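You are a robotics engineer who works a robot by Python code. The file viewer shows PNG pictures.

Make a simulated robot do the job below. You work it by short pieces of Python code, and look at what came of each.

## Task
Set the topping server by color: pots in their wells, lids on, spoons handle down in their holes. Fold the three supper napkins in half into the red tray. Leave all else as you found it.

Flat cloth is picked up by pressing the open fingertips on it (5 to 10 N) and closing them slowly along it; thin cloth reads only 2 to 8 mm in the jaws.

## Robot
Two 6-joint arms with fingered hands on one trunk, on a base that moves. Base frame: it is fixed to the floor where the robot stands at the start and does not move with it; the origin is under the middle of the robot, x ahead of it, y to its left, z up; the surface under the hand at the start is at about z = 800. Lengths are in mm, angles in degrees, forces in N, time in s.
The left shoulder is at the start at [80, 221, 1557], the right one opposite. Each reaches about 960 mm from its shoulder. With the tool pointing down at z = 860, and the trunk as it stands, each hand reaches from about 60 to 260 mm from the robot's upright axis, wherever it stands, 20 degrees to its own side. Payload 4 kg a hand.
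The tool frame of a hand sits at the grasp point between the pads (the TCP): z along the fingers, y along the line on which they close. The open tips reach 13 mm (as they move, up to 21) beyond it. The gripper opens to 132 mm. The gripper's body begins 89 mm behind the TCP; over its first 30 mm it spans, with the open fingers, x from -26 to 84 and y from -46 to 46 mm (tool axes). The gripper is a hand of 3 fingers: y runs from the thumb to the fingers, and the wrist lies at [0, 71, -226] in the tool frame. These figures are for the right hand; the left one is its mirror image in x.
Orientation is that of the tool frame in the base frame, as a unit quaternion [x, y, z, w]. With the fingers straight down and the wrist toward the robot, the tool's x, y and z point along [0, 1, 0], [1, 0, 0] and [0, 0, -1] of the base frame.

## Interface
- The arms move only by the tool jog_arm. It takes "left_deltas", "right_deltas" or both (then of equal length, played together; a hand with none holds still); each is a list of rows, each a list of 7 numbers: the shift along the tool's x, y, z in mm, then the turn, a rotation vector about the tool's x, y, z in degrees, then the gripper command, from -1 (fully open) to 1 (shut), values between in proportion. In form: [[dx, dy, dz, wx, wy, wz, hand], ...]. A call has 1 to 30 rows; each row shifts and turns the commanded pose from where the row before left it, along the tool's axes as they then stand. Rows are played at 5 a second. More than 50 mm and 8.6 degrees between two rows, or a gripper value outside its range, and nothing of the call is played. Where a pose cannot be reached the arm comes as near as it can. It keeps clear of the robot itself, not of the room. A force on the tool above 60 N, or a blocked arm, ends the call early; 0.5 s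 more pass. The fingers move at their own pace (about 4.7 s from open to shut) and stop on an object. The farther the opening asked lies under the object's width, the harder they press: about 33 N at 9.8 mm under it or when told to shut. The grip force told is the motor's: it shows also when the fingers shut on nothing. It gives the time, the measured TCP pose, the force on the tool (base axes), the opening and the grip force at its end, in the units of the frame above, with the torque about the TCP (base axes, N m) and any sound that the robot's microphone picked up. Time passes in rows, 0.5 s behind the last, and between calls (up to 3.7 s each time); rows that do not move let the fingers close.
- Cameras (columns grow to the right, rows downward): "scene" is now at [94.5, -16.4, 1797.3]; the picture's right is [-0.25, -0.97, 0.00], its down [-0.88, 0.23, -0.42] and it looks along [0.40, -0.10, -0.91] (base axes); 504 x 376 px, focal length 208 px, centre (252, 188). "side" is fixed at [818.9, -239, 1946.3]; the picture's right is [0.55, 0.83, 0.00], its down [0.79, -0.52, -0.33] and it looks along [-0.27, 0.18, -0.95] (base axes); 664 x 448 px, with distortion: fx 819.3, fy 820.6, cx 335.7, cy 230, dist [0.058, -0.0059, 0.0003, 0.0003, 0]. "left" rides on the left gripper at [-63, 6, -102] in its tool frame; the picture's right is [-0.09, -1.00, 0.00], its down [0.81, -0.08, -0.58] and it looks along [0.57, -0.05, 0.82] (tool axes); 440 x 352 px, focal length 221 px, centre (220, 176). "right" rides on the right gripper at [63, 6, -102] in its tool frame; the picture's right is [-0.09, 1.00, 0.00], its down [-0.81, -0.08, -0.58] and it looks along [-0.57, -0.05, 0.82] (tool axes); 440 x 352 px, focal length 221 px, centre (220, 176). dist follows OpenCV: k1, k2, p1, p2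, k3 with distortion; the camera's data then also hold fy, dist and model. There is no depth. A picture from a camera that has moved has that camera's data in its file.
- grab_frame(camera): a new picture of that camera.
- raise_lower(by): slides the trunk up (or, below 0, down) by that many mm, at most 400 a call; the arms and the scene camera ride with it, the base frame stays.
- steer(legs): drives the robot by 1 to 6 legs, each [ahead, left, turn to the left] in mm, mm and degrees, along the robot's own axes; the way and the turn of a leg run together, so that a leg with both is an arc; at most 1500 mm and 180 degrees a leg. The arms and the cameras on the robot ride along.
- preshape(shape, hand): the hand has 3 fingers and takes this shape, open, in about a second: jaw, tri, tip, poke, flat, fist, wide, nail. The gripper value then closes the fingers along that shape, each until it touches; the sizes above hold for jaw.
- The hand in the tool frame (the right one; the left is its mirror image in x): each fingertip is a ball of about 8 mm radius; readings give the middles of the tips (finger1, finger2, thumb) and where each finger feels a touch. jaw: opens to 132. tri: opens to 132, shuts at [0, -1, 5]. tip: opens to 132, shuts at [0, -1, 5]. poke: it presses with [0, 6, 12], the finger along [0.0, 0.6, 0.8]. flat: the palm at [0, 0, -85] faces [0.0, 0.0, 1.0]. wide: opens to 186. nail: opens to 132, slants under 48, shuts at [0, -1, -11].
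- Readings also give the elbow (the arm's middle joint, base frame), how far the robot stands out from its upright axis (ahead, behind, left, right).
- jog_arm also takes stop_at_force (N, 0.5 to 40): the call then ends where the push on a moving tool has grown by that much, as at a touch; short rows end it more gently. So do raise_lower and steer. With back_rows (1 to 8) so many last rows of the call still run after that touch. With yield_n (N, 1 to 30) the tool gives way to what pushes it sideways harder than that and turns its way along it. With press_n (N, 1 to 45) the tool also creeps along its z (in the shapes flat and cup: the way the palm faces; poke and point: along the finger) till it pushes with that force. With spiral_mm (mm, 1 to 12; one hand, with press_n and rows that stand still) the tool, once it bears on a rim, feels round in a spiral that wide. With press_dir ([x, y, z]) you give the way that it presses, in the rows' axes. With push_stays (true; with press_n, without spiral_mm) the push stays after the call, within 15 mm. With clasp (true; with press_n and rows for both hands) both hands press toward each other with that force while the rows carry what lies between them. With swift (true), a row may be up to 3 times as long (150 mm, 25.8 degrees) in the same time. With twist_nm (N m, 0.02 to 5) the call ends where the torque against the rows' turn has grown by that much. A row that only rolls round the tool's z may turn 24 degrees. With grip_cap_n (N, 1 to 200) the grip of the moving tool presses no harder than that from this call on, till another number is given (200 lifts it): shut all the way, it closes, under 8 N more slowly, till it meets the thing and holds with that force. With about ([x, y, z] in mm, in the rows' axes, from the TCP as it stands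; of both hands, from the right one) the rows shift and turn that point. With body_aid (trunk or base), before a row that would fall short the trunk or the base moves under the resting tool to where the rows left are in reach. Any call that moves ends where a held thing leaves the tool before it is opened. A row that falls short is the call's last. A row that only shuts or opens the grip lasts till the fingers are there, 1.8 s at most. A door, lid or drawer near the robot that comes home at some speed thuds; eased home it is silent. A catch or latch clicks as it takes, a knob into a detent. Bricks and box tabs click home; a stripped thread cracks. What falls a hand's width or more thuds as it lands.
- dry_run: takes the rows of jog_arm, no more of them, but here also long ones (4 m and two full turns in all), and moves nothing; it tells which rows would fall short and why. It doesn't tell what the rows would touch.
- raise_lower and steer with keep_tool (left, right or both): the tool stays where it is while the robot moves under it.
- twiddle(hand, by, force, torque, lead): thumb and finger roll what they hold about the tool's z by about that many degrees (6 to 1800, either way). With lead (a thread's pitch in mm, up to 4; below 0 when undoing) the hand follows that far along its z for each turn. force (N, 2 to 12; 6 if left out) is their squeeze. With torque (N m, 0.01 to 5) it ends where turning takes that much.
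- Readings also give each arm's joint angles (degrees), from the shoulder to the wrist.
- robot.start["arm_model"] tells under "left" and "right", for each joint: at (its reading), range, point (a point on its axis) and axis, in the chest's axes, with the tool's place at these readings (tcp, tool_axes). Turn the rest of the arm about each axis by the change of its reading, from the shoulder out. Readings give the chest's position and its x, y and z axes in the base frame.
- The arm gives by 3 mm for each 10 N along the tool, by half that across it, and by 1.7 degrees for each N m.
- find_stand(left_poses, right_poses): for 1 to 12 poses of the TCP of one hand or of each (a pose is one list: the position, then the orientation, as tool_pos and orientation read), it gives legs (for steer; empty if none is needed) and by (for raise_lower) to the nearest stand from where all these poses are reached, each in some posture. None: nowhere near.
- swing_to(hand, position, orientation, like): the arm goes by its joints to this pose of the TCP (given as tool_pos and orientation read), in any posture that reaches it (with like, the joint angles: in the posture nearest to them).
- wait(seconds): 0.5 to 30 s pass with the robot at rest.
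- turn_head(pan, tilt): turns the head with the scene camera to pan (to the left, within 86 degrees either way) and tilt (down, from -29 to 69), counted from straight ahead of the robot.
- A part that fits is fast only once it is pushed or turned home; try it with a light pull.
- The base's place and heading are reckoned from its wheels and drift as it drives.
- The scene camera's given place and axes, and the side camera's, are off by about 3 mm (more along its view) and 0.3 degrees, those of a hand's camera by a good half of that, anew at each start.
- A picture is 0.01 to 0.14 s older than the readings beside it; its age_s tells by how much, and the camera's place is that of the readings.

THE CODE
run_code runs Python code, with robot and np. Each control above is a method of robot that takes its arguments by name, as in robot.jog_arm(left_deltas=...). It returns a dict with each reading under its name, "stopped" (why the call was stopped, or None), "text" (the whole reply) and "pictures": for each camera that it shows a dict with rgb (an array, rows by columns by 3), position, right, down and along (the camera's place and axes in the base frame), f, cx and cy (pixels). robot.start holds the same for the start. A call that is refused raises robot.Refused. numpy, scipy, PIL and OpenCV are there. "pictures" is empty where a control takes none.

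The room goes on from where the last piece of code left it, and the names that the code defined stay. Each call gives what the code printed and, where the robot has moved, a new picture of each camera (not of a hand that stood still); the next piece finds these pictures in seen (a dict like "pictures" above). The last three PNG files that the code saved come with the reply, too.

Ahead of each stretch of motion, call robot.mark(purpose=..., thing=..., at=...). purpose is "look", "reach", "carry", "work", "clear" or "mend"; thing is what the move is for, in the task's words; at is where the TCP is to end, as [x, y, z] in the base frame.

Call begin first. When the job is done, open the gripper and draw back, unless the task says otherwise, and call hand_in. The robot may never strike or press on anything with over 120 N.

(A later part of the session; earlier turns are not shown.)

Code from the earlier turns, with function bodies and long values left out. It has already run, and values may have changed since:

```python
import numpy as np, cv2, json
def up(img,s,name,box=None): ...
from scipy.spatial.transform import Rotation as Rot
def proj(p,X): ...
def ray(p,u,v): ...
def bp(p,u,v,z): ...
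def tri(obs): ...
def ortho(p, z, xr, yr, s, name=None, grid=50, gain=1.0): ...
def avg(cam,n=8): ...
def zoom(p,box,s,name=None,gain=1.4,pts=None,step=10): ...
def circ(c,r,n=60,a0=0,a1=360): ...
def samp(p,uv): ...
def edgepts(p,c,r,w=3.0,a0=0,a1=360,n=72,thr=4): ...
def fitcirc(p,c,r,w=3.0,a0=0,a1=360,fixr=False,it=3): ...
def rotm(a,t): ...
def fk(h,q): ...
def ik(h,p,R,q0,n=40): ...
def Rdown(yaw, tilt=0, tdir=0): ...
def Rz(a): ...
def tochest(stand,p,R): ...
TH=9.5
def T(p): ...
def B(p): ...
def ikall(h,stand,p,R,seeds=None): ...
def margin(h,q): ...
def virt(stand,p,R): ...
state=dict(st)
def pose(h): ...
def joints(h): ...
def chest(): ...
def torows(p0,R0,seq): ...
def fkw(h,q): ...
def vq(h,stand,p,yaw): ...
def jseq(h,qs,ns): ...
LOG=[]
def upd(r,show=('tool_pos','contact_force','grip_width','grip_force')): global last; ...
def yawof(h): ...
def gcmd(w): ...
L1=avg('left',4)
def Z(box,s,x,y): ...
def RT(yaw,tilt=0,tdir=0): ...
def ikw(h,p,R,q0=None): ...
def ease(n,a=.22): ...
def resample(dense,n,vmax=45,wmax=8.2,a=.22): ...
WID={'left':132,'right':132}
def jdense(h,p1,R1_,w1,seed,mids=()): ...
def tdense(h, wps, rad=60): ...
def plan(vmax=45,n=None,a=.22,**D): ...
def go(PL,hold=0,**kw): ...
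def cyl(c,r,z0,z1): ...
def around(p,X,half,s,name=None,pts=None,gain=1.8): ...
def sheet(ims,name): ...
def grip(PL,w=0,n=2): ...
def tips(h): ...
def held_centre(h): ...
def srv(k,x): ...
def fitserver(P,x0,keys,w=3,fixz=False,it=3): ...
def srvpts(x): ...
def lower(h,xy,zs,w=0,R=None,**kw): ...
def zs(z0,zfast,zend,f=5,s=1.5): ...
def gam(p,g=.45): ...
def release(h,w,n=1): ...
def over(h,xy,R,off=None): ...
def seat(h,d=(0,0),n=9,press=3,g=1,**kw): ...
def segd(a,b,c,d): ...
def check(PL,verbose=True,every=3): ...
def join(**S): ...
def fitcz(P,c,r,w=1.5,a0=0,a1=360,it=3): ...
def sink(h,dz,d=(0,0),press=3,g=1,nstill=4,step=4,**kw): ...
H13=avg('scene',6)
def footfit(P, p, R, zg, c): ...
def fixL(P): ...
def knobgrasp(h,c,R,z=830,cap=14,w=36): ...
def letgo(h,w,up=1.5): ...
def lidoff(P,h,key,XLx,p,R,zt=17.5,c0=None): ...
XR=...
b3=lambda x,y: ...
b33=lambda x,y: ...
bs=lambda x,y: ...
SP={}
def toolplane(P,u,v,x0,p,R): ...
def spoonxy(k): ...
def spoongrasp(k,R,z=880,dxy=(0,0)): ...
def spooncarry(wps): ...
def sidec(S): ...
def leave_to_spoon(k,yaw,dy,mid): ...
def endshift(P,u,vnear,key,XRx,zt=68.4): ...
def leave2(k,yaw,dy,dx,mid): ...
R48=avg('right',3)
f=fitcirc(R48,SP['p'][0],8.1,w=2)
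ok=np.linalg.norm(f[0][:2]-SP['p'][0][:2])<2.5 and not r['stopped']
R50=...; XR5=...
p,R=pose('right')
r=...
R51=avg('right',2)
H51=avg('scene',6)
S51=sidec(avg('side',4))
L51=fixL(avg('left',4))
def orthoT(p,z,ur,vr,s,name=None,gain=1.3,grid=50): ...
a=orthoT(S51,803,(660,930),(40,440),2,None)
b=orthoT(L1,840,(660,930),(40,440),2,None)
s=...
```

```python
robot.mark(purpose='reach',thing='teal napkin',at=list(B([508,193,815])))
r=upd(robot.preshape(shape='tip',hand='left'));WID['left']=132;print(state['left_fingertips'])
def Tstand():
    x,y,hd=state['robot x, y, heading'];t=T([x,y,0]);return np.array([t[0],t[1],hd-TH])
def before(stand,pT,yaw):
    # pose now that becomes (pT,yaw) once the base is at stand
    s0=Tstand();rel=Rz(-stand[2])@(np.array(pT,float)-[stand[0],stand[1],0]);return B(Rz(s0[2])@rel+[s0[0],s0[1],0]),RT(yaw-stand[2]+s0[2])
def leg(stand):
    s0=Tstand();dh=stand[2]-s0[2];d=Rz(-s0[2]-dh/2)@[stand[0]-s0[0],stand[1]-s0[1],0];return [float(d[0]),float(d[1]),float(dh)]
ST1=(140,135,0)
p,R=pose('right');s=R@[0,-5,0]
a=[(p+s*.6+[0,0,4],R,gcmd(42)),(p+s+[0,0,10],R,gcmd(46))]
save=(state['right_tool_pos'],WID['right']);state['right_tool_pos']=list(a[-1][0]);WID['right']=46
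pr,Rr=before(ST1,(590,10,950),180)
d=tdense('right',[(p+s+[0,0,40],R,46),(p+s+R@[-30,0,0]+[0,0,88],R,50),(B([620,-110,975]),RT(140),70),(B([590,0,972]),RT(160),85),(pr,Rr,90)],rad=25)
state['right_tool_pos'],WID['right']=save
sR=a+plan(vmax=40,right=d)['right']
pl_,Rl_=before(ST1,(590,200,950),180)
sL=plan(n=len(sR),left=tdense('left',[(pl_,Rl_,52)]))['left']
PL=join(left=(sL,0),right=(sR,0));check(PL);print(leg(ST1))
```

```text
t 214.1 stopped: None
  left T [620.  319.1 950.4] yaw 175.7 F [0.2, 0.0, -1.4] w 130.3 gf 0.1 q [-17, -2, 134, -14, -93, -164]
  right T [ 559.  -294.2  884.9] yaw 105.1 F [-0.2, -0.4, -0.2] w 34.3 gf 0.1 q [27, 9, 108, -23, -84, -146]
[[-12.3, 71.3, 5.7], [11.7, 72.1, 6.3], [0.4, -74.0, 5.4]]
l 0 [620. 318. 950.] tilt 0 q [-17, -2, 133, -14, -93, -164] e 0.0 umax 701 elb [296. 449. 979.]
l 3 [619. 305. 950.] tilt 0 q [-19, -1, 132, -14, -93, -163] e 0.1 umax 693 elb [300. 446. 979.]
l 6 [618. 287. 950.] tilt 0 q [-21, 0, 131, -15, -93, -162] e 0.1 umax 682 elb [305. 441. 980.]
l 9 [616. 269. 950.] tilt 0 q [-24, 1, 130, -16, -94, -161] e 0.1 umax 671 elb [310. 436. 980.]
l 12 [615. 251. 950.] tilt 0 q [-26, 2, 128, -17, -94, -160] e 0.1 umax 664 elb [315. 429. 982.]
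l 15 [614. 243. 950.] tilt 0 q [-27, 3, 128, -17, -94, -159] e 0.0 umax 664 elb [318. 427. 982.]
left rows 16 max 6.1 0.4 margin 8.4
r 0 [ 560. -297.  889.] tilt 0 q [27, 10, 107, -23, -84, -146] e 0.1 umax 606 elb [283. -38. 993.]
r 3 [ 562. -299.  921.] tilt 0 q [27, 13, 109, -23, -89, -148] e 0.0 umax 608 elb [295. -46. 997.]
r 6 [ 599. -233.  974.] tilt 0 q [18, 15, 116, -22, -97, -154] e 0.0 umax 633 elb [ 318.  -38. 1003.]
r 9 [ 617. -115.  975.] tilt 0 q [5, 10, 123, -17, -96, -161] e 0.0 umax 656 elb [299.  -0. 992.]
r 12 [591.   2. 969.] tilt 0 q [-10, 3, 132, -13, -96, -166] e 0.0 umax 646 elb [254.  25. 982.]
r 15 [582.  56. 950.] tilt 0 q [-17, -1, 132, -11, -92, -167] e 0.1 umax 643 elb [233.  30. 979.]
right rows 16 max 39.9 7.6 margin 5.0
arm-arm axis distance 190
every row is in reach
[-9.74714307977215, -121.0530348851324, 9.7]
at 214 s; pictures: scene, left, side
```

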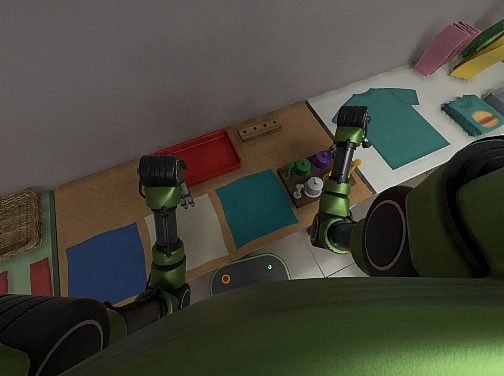

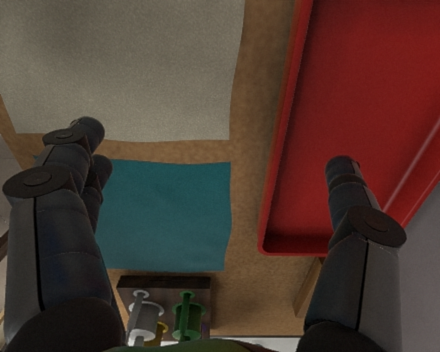

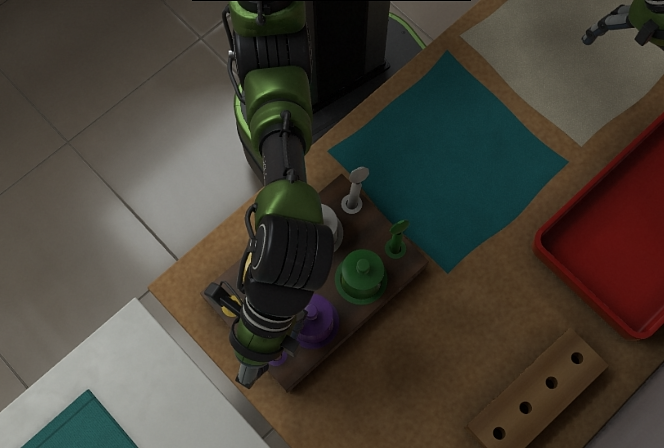

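```python
PL['right']=[(q,Rq,max(g,gcmd(52))) for q,Rq,g in PL['right']]
robot.mark(purpose='reach',thing='teal napkin',at=list(B([508,3,815])))
r=go(PL)
print(state['left_fingertips'],state['right_fingertips'])
if not r['stopped']:
    r=upd(robot.steer(legs=[leg(ST1)]));print(Tstand(),state['left_fingertips'])
```

```text
t 218.0 stopped: None
  left T [614.6 243.1 949.8] yaw 170.7 F [0.0, 0.8, -0.7] w 50.5 gf 0.0 q [-28, 2, 128, -18, -94, -159]
  right T [582.3  56.1 949.1] yaw 170.0 F [-0.5, -0.2, -0.4] w 51.9 gf 0.1 q [-18, -1, 132, -12, -92, -166]
   left joints allow a turn about the tool's z of : [10.0, -50.0]
   right joints allow a turn about the tool's z of : [50.0, 0.0]
[[-12.3, 33.6, 4.8], [12.2, 33.7, 4.5], [0.5, -34.5, 3.6]] [[11.5, 32.8, 4.9], [-11.9, 34.1, 4.1], [0.3, -35.6, 3.9]]
t 219.7 stopped: None
  left T [591.3 197.6 950.1] yaw -179.8 F [1.3, 1.1, -0.5] w 51.1 gf 0.0 q [-28, 2, 128, -18, -94, -159]
  right T [590.8   8.6 949.1] yaw 179.5 F [-0.2, -0.1, -0.8] w 51.9 gf 0.0 q [-18, -1, 132, -12, -92, -166]
[144.01837489 132.34514609  -0.2       ] [[-12.3, 33.6, 4.8], [12.2, 33.7, 4.5], [0.3, -35.1, 4.3]]
at 220 s; pictures: scene, right, left, side
```

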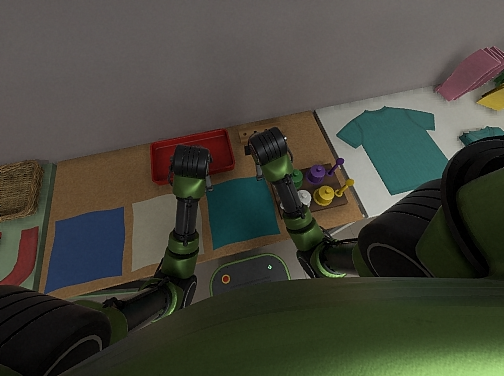

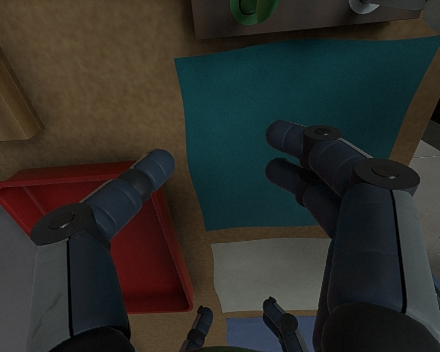

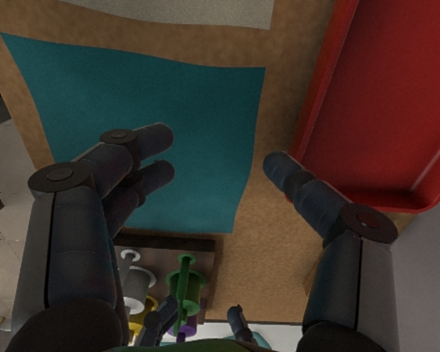

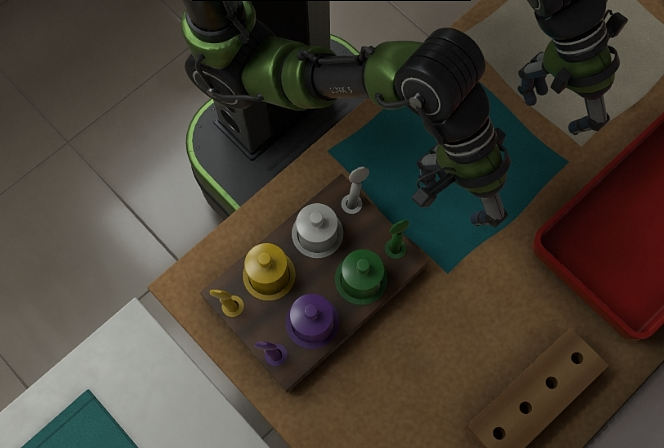

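```python
r=upd(robot.wait(seconds=.5))
R52=avg('right',3);L52=fixL(avg('left',3));S52=sidec(avg('side',3));H52=avg('scene',4)
sheet([orthoT(P,801,(340,720),(-110,280),1.3,None,1.6) for P in(L52,R52,S52)],'a.png')
zoom(gam(S52,.6),(190,150,450,400),4,'b.png',1.2);
```

```text
t 220.2 stopped: None
  left T [591.4 199.  950.1] yaw -179.7 F [0.4, 1.5, -1.0] w 51.1 gf 0.0 q [-28, 2, 128, -18, -94, -159]
  right T [591.   10.  949.2] yaw 179.5 F [-0.4, -0.6, -0.6] w 51.9 gf 0.1 q [-18, -1, 132, -12, -92, -166]
   left_mean force : [0.73, 1.31, -0.68]
   right_mean force : [-0.4, -0.11, -0.51]
at 220 s; pictures: scene, side, a.png, b.png
```

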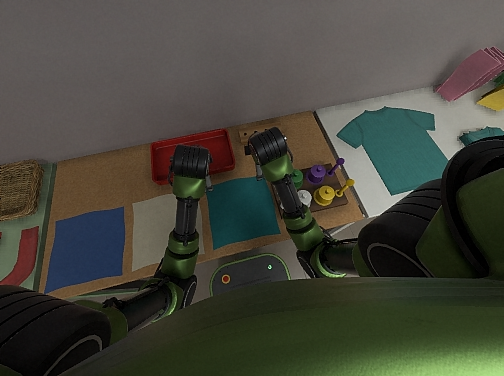

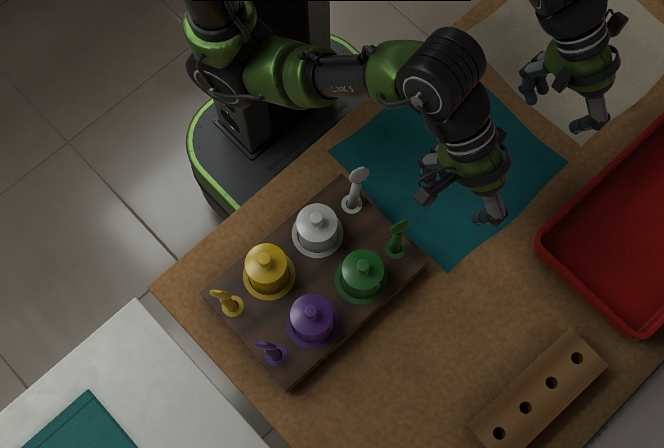

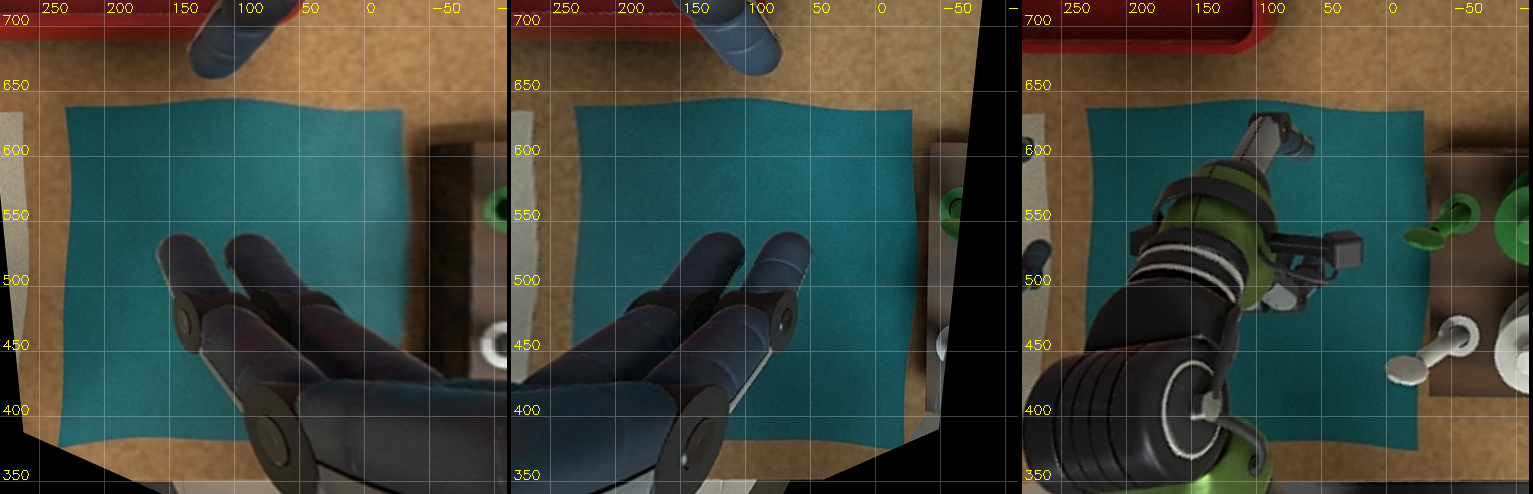

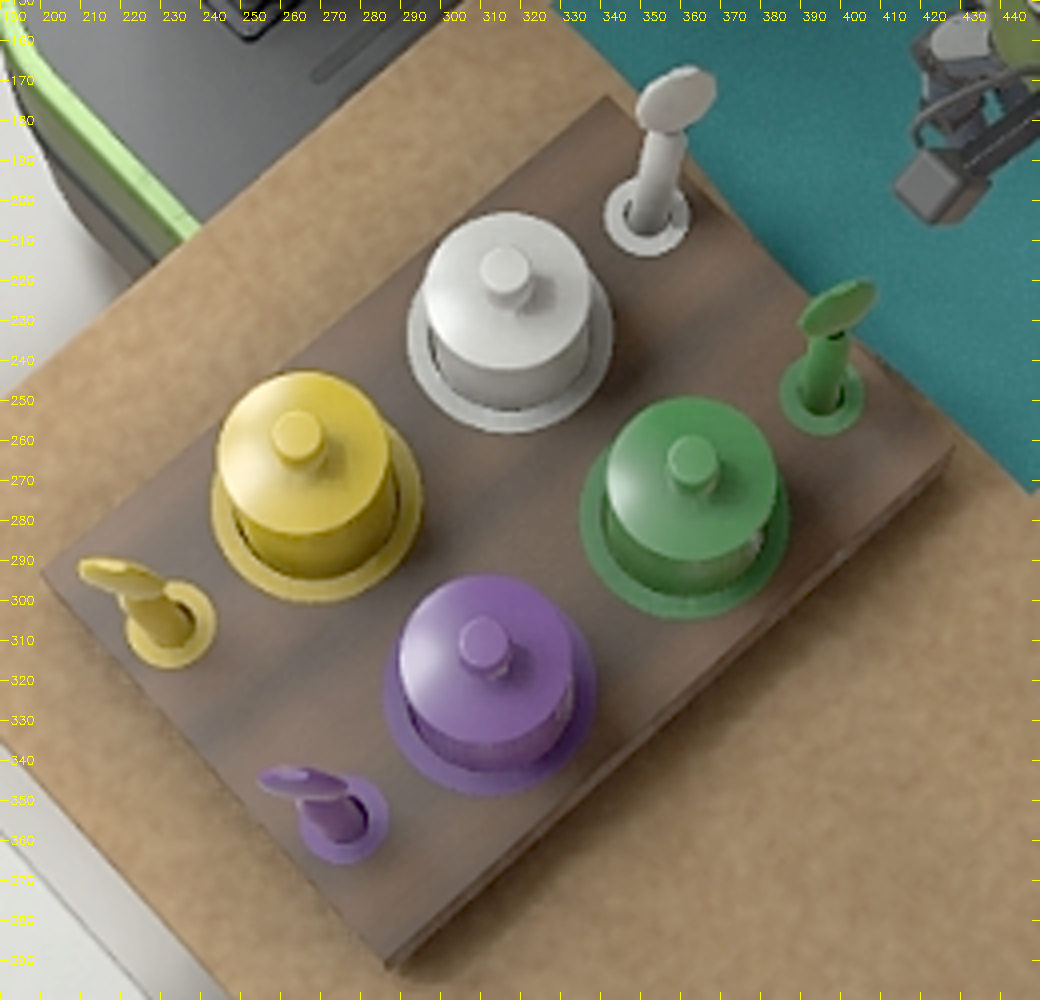

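```python
PK={'left':(509.5,193),'right':(505.5,6)};YW={'left':181,'right':184}
PL=plan(vmax=22,**{h:tdense(h,[(B([PK[h][0]+8,PK[h][1],915]),RT(YW[h]),52),(B([*PK[h],866]),RT(YW[h]),52)],rad=30) for h in PK})
check(PL);r=go(PL)
S53=sidec(avg('side',3));p,R=pose('right')
cam=p+R@[63,6,-102]
zoom(gam(S53,.6),(310,130,470,290),6,'a.png',1.2,pts=[cam]);print(T(cam))
```

```text
l 0 [586. 199. 948.] tilt 0 q [-28, 2, 128, -18, -94, -159] e 0.0 umax 636 elb [263. 332. 981.]
l 3 [534. 194. 922.] tilt 0 q [-34, -6, 132, -21, -91, -153] e 0.0 umax 584 elb [215. 359. 978.]
l 6 [510. 193. 872.] tilt 0 q [-37, -13, 129, -23, -83, -146] e 0.0 umax 560 elb [180. 385. 981.]
l 7 [510. 193. 866.] tilt 0 q [-37, -13, 128, -23, -82, -146] e 0.1 umax 559 elb [178. 387. 981.]
left rows 8 max 20.3 0.2 margin 13.3
r 0 [586.  10. 947.] tilt 1 q [-18, -2, 132, -12, -92, -167] e 0.0 umax 635 elb [243. -77. 979.]
r 3 [532.   7. 922.] tilt 0 q [-20, -12, 138, -11, -87, -166] e 0.0 umax 582 elb [178. -99. 980.]
r 6 [506.   6. 872.] tilt 0 q [-21, -20, 135, -11, -76, -164] e 0.0 umax 556 elb [ 132. -118.  989.]
r 7 [506.   6. 866.] tilt 0 q [-21, -20, 134, -11, -75, -163] e 0.1 umax 555 elb [ 129. -120.  990.]
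right rows 8 max 20.7 1.1 margin 5.5
arm-arm axis distance 185
every row is in reach
t 222.4 stopped: None
  left T [509.7 193.2 865.9] yaw -179.2 F [0.0, 0.8, -0.5] w 51.2 gf 0.0 q [-37, -14, 129, -23, -82, -146]
  right T [505.5   6.1 866.2] yaw -176.1 F [-0.3, 0.0, -0.3] w 51.9 gf 0.0 q [-22, -21, 134, -12, -75, -163]
   left joints allow a turn about the tool's z of : [20.0, -50.0]
   right joints allow a turn about the tool's z of : [70.0, 0.0]
[503.55386117 -57.1031111  968.20351979]
at 222 s; pictures: scene, right, left, side, a.png
```

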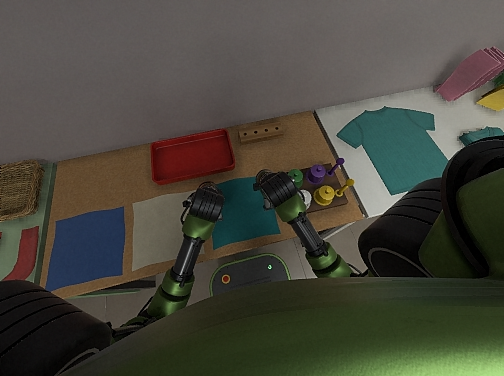

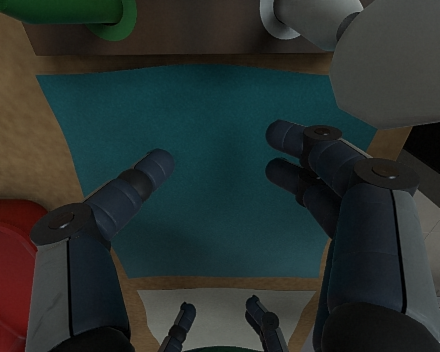

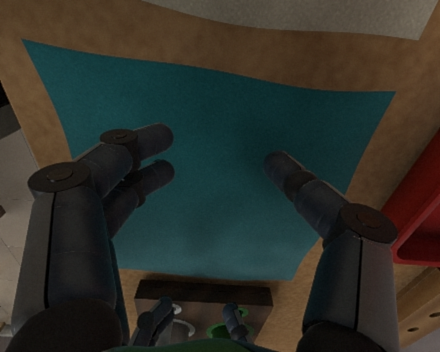

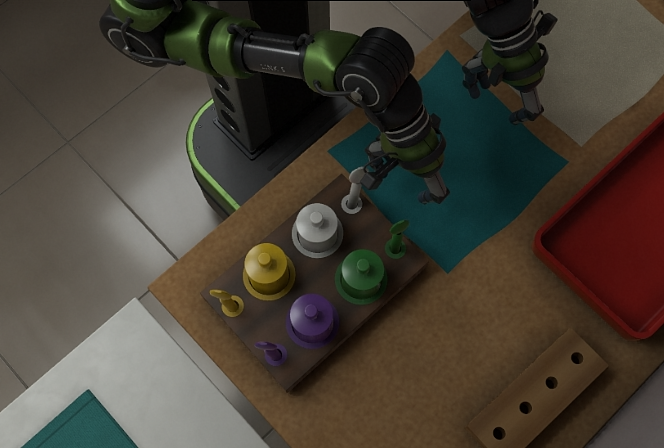

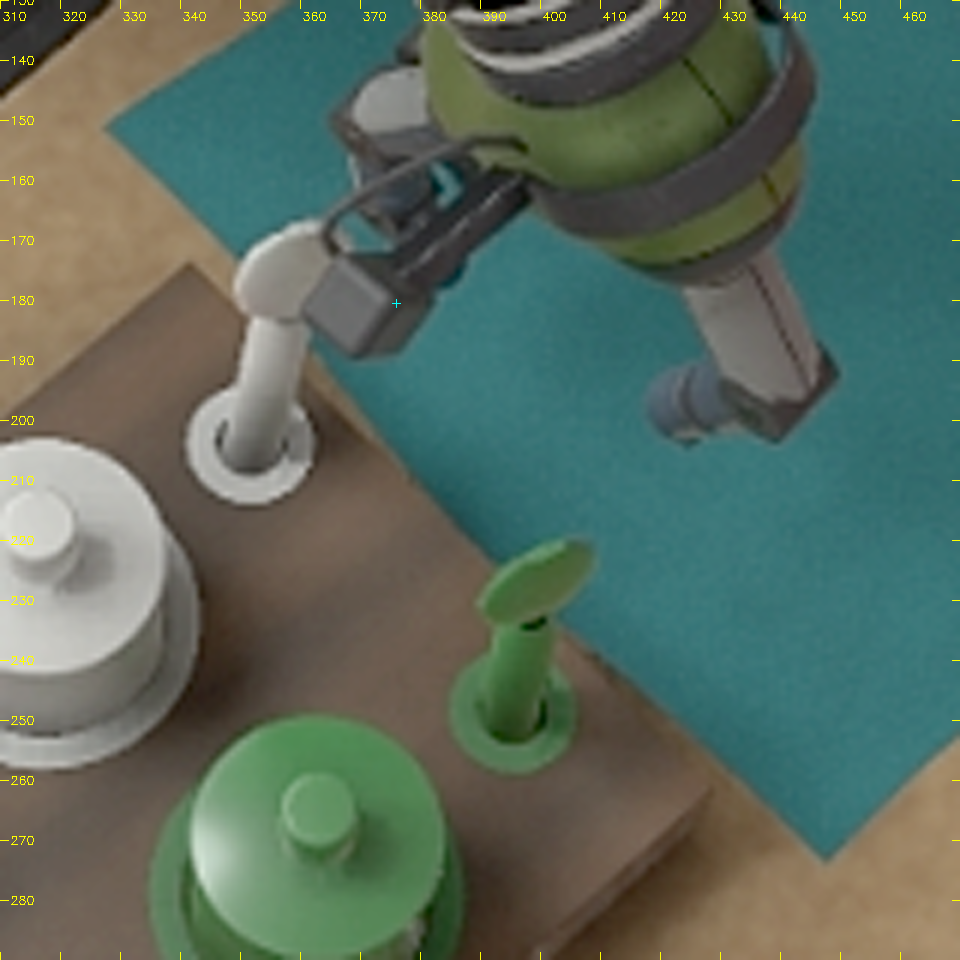

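```python
def pinch(PK,YW,w0=52,press=7,ztouch=818,cap=30):
    PL=plan(vmax=14,**{h:tdense(h,[(B([*PK[h],ztouch]),RT(YW[h]),w0)]) for h in PK})
    r=go(PL,stop_at_force=None) if 0 else go(PL)
    rows=[[0,0,0,0,0,0,gcmd(w0)]]*5+[[0,0,0,0,0,0,gcmd(w)] for w in np.arange(w0-4,12,-4)]+[[0,0,0,0,0,0,1]]*3
    for h in PK: WID[h]=0
    r=upd(robot.jog_arm(**{h+'_deltas':rows for h in PK},press_n=press,grip_cap_n=cap))
    print([state[h+'_fingertips'] for h in PK]);return r
robot.mark(purpose='work',thing='teal napkin',at=list(B([505.5,6,814])))
r=pinch(PK,YW)
R54=avg('right',2);L54=avg('left',2)
sheet([zoom(gam(P,.6),(110,40,330,290),3.4,None,1.2,step=20) for P in(L54,R54)],'a.png')
```

```text
t 223.8 stopped: None
  left T [509.4 192.7 817.9] yaw -178.6 F [0.3, 0.6, -0.7] w 51.2 gf 0.1 q [-37, -16, 122, -24, -75, -142]
  right T [505.7   6.5 818.5] yaw -175.7 F [-0.2, 0.0, -0.2] w 51.9 gf 0.1 q [-22, -23, 127, -12, -67, -161]
   left joints allow a turn about the tool's z of : [20.0, -60.0]
   right joints allow a turn about the tool's z of : [80.0, 0.0]
t 225.9 stopped: stopped in row 7 (right hand): the held thing left the tool; the commanded pose is now the measured one
  left T [508.  192.5 814.7] yaw -178.6 F [2.0, 0.8, 3.7] w 40.5 gf 0.1 q [-37, -16, 122, -24, -74, -142]
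  right T [504.6   6.4 814.4] yaw -175.7 F [-0.2, -0.2, 4.8] w 40.5 gf 0.0 q [-22, -23, 127, -12, -66, -161]
   left_mean force : [0.13, 1.24, 5.02]
   right_mean force : [-0.81, -0.23, 4.83]
   left joints allow a turn about the tool's z of : [20.0, -60.0]
   right joints allow a turn about the tool's z of : [80.0, 0.0]
   stopped in row 7 (right hand) : the held thing left the tool; the commanded pose is now the measured one
[[[-12.0, 28.5, 5.4], [11.9, 28.0, 5.0], [0.4, -29.0, 3.8]], [[11.5, 28.5, 4.9], [-10.9, 29.1, 5.3], [-0.4, -27.4, 3.6]]]
at 226 s; pictures: scene, right, left, side, a.png
```

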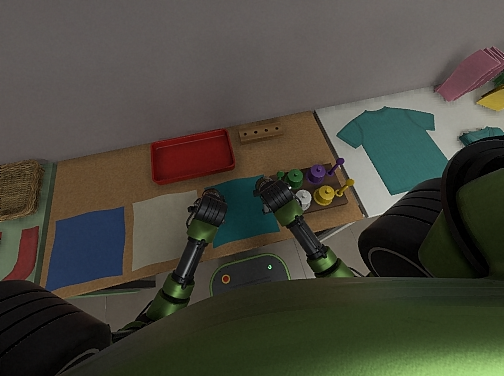

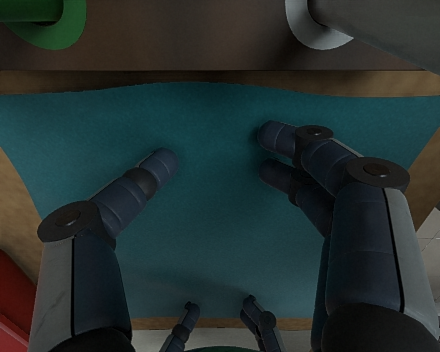

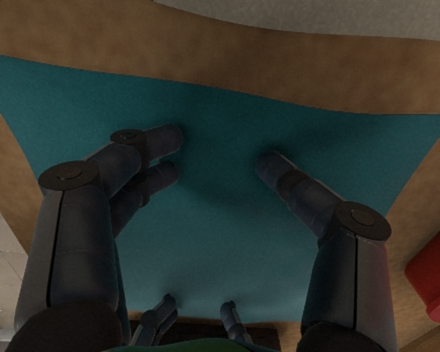

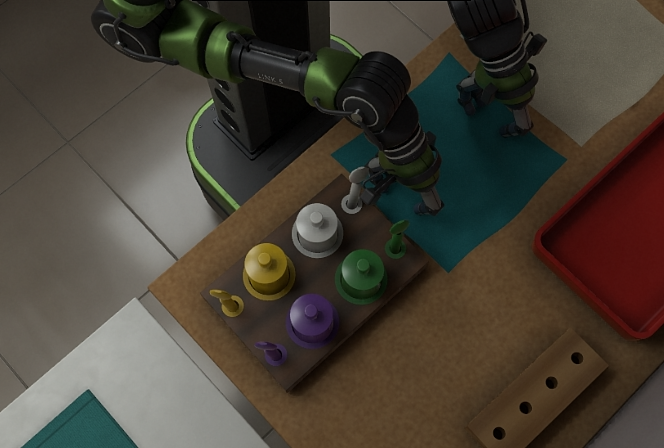

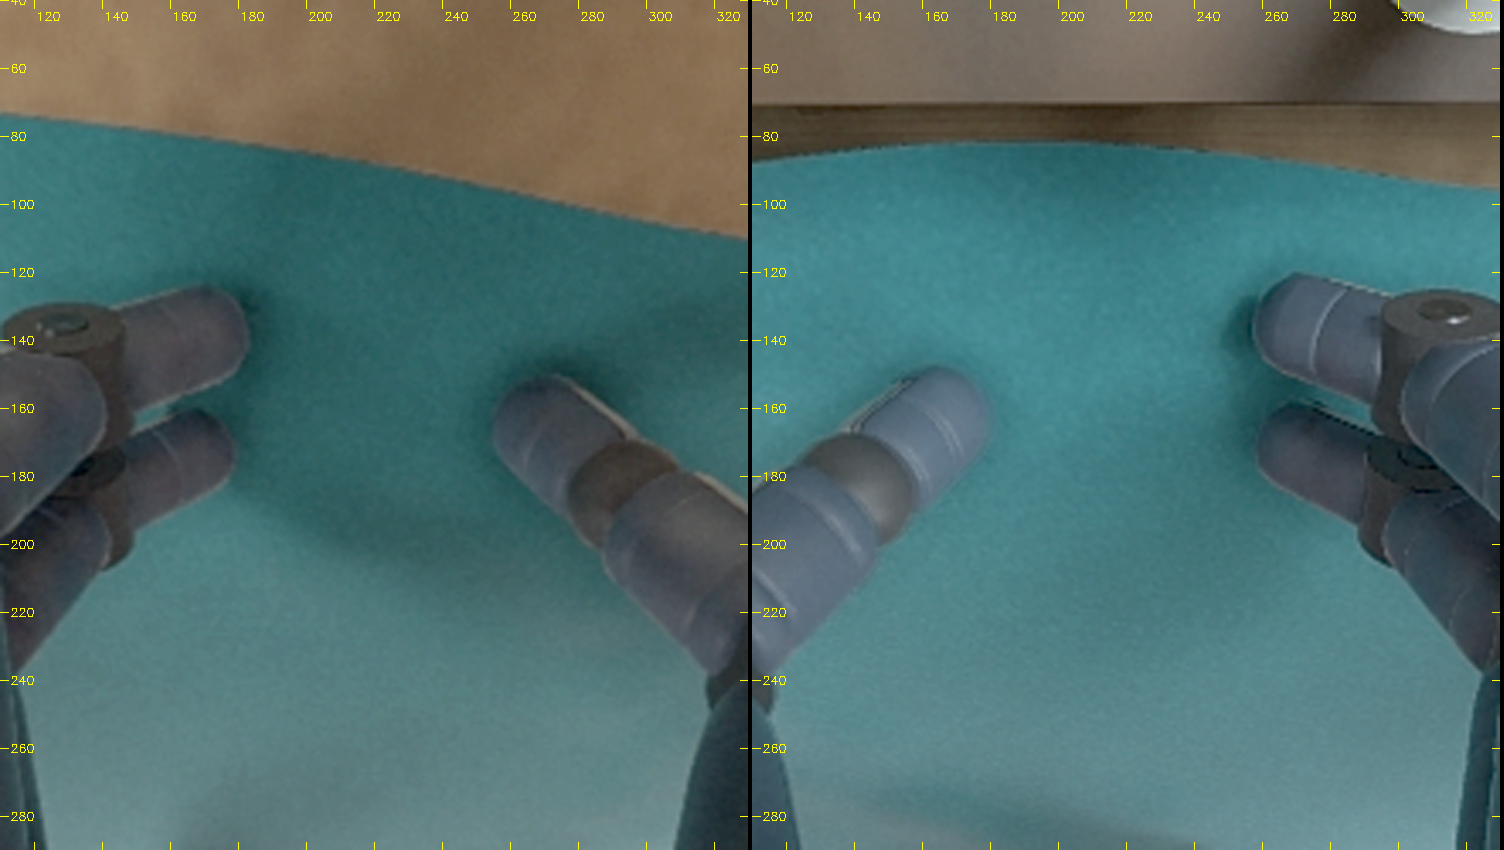

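```python
rows=[[0,0,0,0,0,0,gcmd(40)]]*2+[[0,0,0,0,0,0,1]]*4
r=upd(robot.jog_arm(left_deltas=rows,right_deltas=rows,press_n=7,grip_cap_n=30))
print([state[h+'_fingertips'] for h in PK])
R54=avg('right',2);L54=avg('left',2)
sheet([zoom(gam(P,.6),(110,40,330,290),3.4,None,1.2,step=20) for P in(L54,R54)],'a.png')
```

```text
t 227.3 stopped: stopped in row 1 (right hand): the held thing left the tool; the commanded pose is now the measured one
  left T [508.2 192.2 814.7] yaw -178.6 F [1.4, 1.0, 3.7] w 37.4 gf 0.1 q [-37, -16, 122, -24, -74, -142]
  right T [505.    6.2 814.3] yaw -175.7 F [2.0, 0.0, 5.3] w 38.1 gf 0.1 q [-22, -23, 127, -12, -66, -162]
   left joints allow a turn about the tool's z of : [20.0, -60.0]
   right joints allow a turn about the tool's z of : [80.0, 0.0]
   stopped in row 1 (right hand) : the held thing left the tool; the commanded pose is now the measured one
[[[-11.8, 26.0, 4.9], [12.5, 26.9, 5.5], [-0.5, -27.5, 4.3]], [[11.5, 27.2, 5.2], [-12.1, 25.7, 5.2], [-0.4, -27.4, 3.6]]]
at 227 s; pictures: scene, right, left, side, a.png
```

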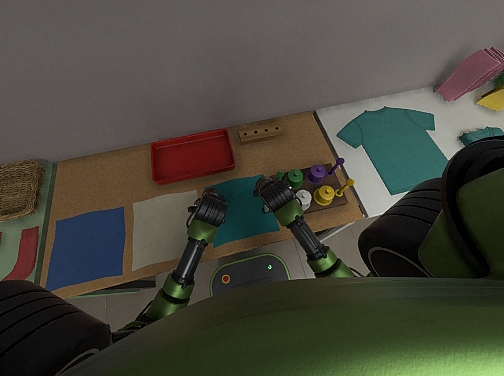

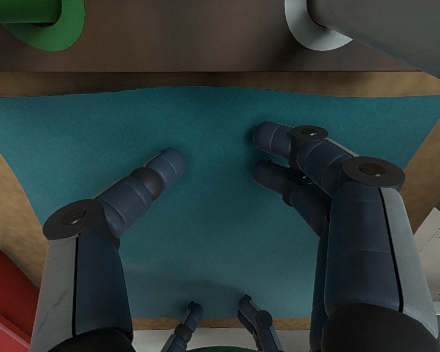

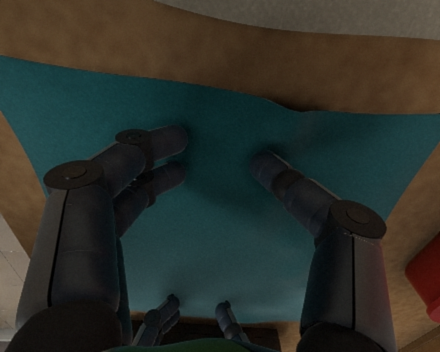

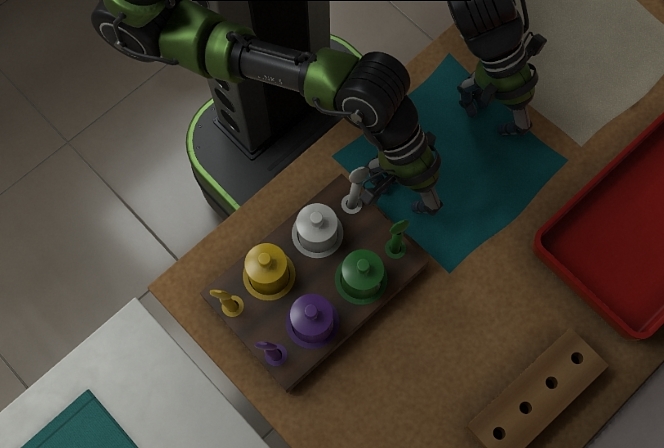

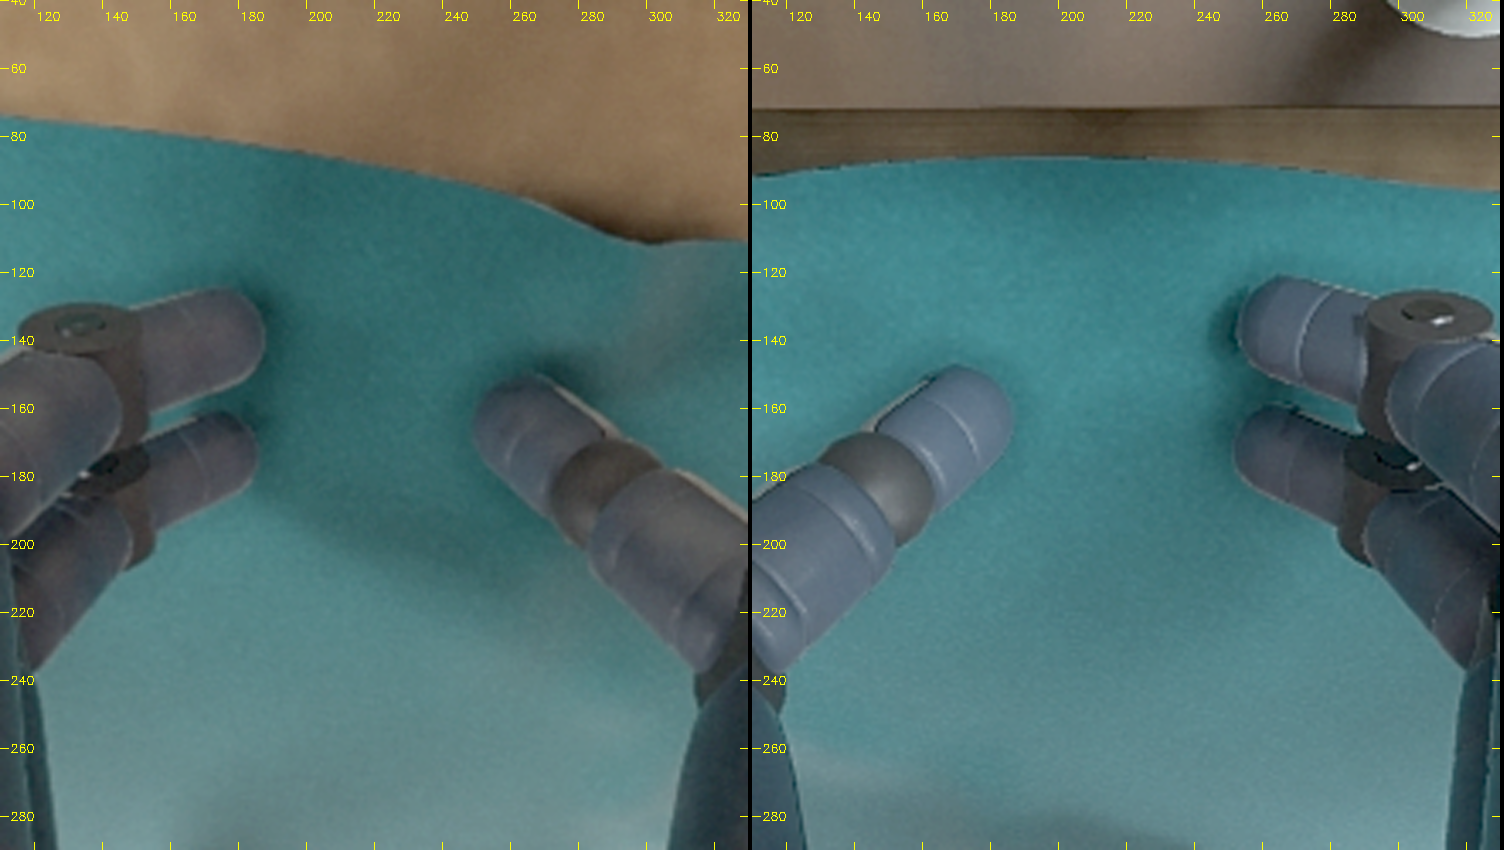

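```python
print(last['text'])
for x in LOG[-3:]:
    for h in('left','right'):
        R=Rot.from_quat(x[h+'_orientation']).as_matrix();print(h,(R.T@x[h+'_contact_force']).round(1),(R.T@x[h+'_ft_torque']).round(3),'tilt',np.degrees(R[2,:2]).round(2))
S54=sidec(avg('side',4))
sheet([orthoT(gam(P,.7),801,(340,690),(-60,280),2.2,None,1.2) for P in(S53,S54)],'a.png')
sheet([zoom(gam(P,.6),(0,0,440,352),1.8,None,1.2,step=50) for P in(L54,R54)],'b.png')
```

```text
time: 227.3
left_tool_pos: [469.5, 273.4, 814.7]
left_orientation: [0.771, -0.637, -0.002, 0.002]
left_contact_force: [1.4, 1.0, 3.7]
left_ft_torque: [-0.03, 0.11, -0.02]
left_grip_width: 37.4
left_grip_force: 0.1
left_shape: tip
left_fingertips: [[-11.8, 26.0, 4.9], [12.5, 26.9, 5.5], [-0.5, -27.5, 4.3]]
left_joint angles: [-37.3, -15.7, 0.0, 121.7, -24.4, -74.4, -141.6]
left_elbow: [101.0, 418.0, 983.0]
right_tool_pos: [497.0, 89.5, 814.3]
right_orientation: [0.787, -0.617, -0.004, 0.0]
right_contact_force: [2.0, 0.0, 5.3]
right_ft_torque: [0.06, 0.04, -0.01]
right_grip_width: 38.1
right_grip_force: 0.1
right_shape: jaw
right_fingertips: [[11.5, 27.2, 5.2], [-12.1, 25.7, 5.2], [-0.4, -27.4, 3.6]]
right_joint angles: [-21.6, -22.7, 0.0, 126.8, -11.8, -66.0, -161.5]
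right_elbow: [137.0, -105.0, 994.0]
left joints allow a turn about the tool's z of: [20.0, -60.0]
right joints allow a turn about the tool's z of: [80.0, 0.0]
trunk travel left (down, up): [-607.0, 233.0]
robot x, y, heading: [120.2, 154.4, 9.3]
stands out: [440.0, 290.0, 340.0, 330.0]
chest position: [116.7, 157.0, 1354.5]
chest axes: [[0.9862, 0.1654, -0.0007], [-0.1654, 0.9862, 0.0], [0.0007, 0.0001, 1.0]]
head pan, tilt: [-14.4, 65.2]
stopped in row 1 (right hand): the held thing left the tool; the commanded pose is now the measured one
left [-0.5 -0.4  0.7] [-0.056  0.081 -0.03 ] tilt [-0.02  0.16]
right [-0.   0.2  0.2] [ 0.032 -0.003 -0.01 ] tilt [-0.02  0.16]
left [-0.4 -2.1 -3.7] [-0.239 -0.026 -0.01 ] tilt [-0.03  0.32]
right [ 0.1  0.3 -4.8] [ 0.027 -0.024  0.01 ] tilt [-0.11  0.23]
left [-0.7 -1.5 -3.7] [-0.114  0.009  0.02 ] tilt [-0.03  0.32]
right [ 0.4 -1.9 -5.3] [-0.024 -0.068  0.01 ] tilt [-0.36  0.28]
at 227 s; pictures: a.png, b.png
```

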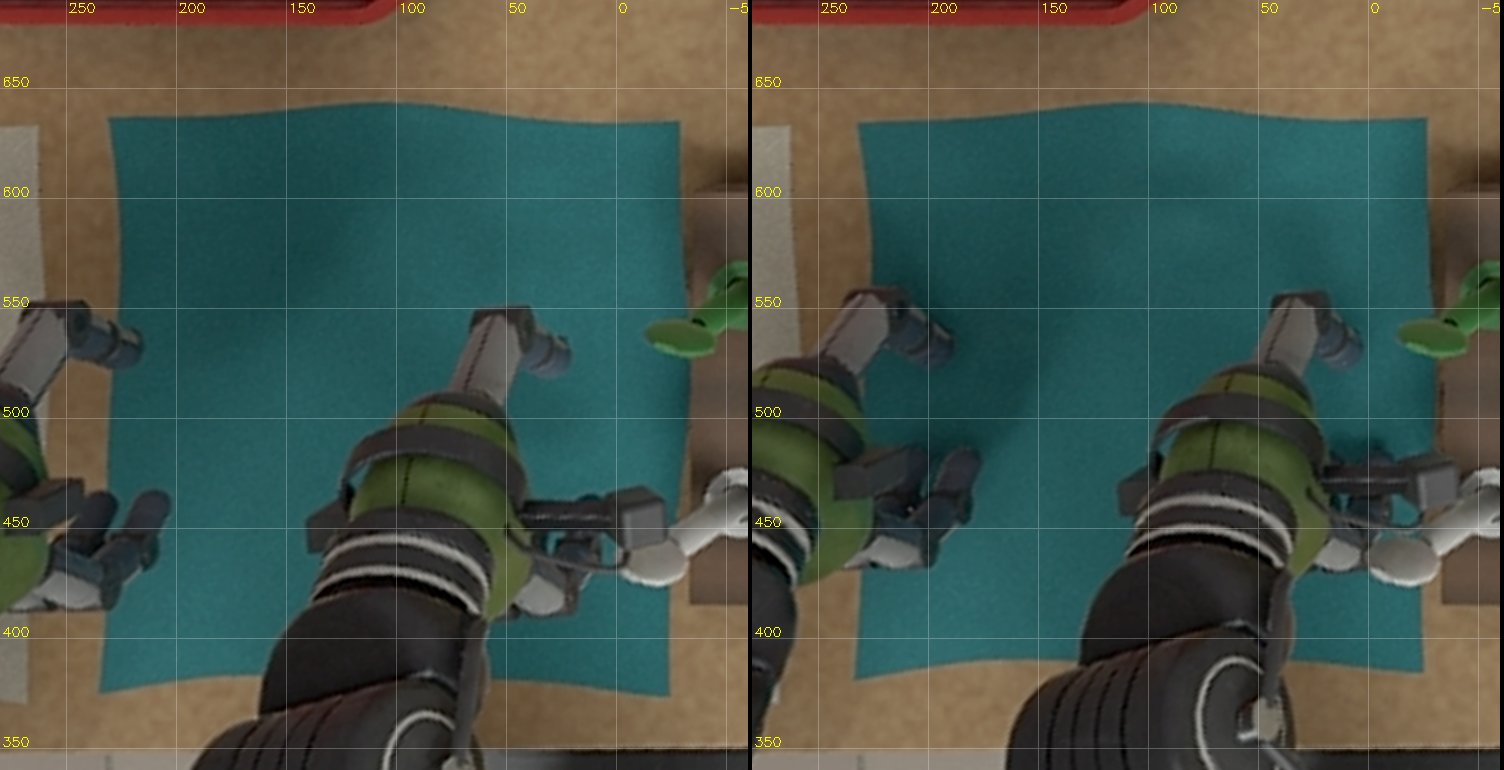

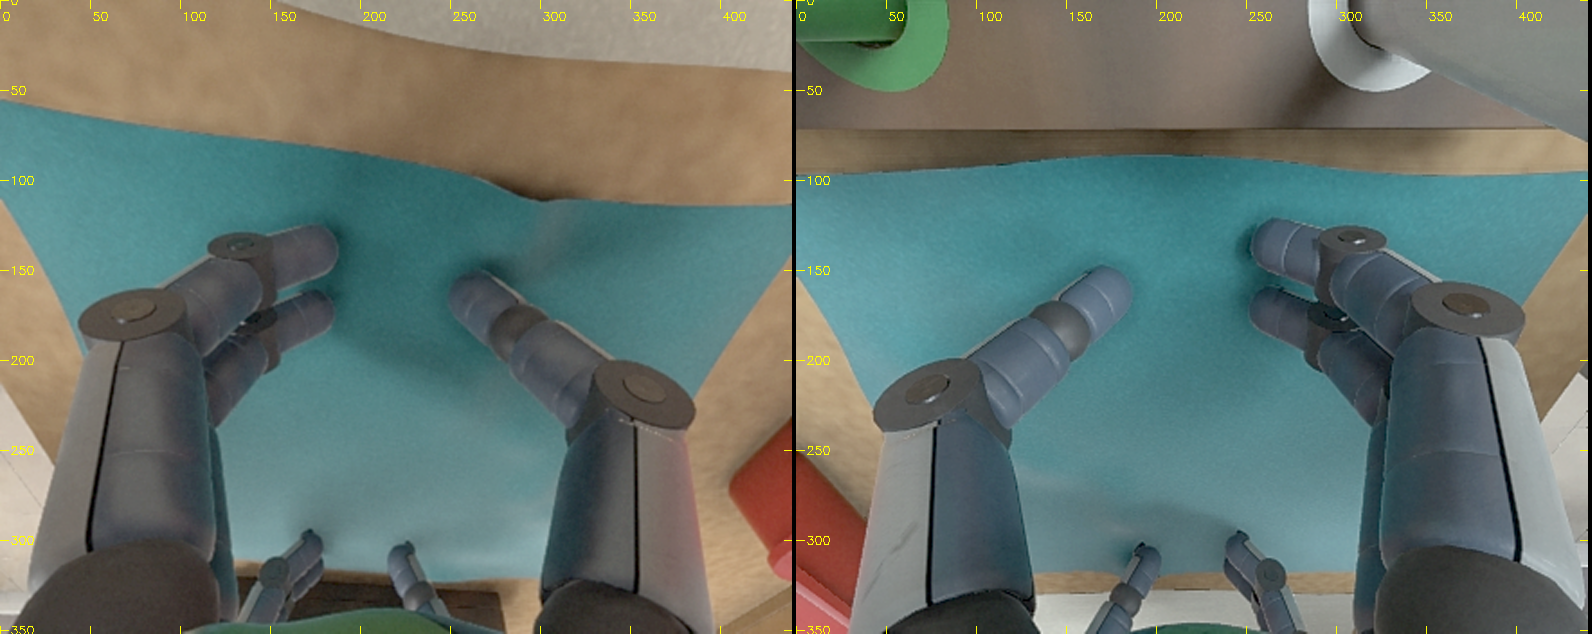

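```python
def RP_(yaw,lean=-2.5): return RT(yaw)@rotm([1,0,0],np.radians(lean))
robot.mark(purpose='mend',thing='teal napkin',at=list(B([510,6,821])))
PL={}
for h in PK:
    p,R=pose(h);WID[h]=37
    PL[h]=[(p+[0,0,4],R,gcmd(38)),(p+[0,0,8]+B([2,0,0]),RP_(YW[h],-1.2),gcmd(50)),(p+[0,0,8]+B([4,0,0]),RP_(YW[h]),gcmd(60)),(p+[0,0,8]+B([4,0,0]),RP_(YW[h]),gcmd(60))]
r=go(PL)
S55=sidec(avg('side',3));R55=avg('right',2);L55=fixL(avg('left',2))
sheet([orthoT(gam(P,.7),801.5,(350,670),(-60,270),1.55,None,1.2) for P in(L55,R55,S55)],'a.png')
```

```text
t 228.5 stopped: None
  left T [512.2 192.2 820.9] yaw -178.9 F [0.9, 0.4, -0.3] w 60.1 gf 0.0 q [-36, -14, 122, -22, -77, -144]
  right T [508.1   6.1 820.3] yaw -175.9 F [-0.7, -0.2, -0.4] w 60.3 gf 0.0 q [-21, -20, 127, -11, -71, -163]
   left joints allow a turn about the tool's z of : [20.0, -60.0]
   right joints allow a turn about the tool's z of : [70.0, 0.0]
at 229 s; pictures: scene, right, left, side, a.png
```

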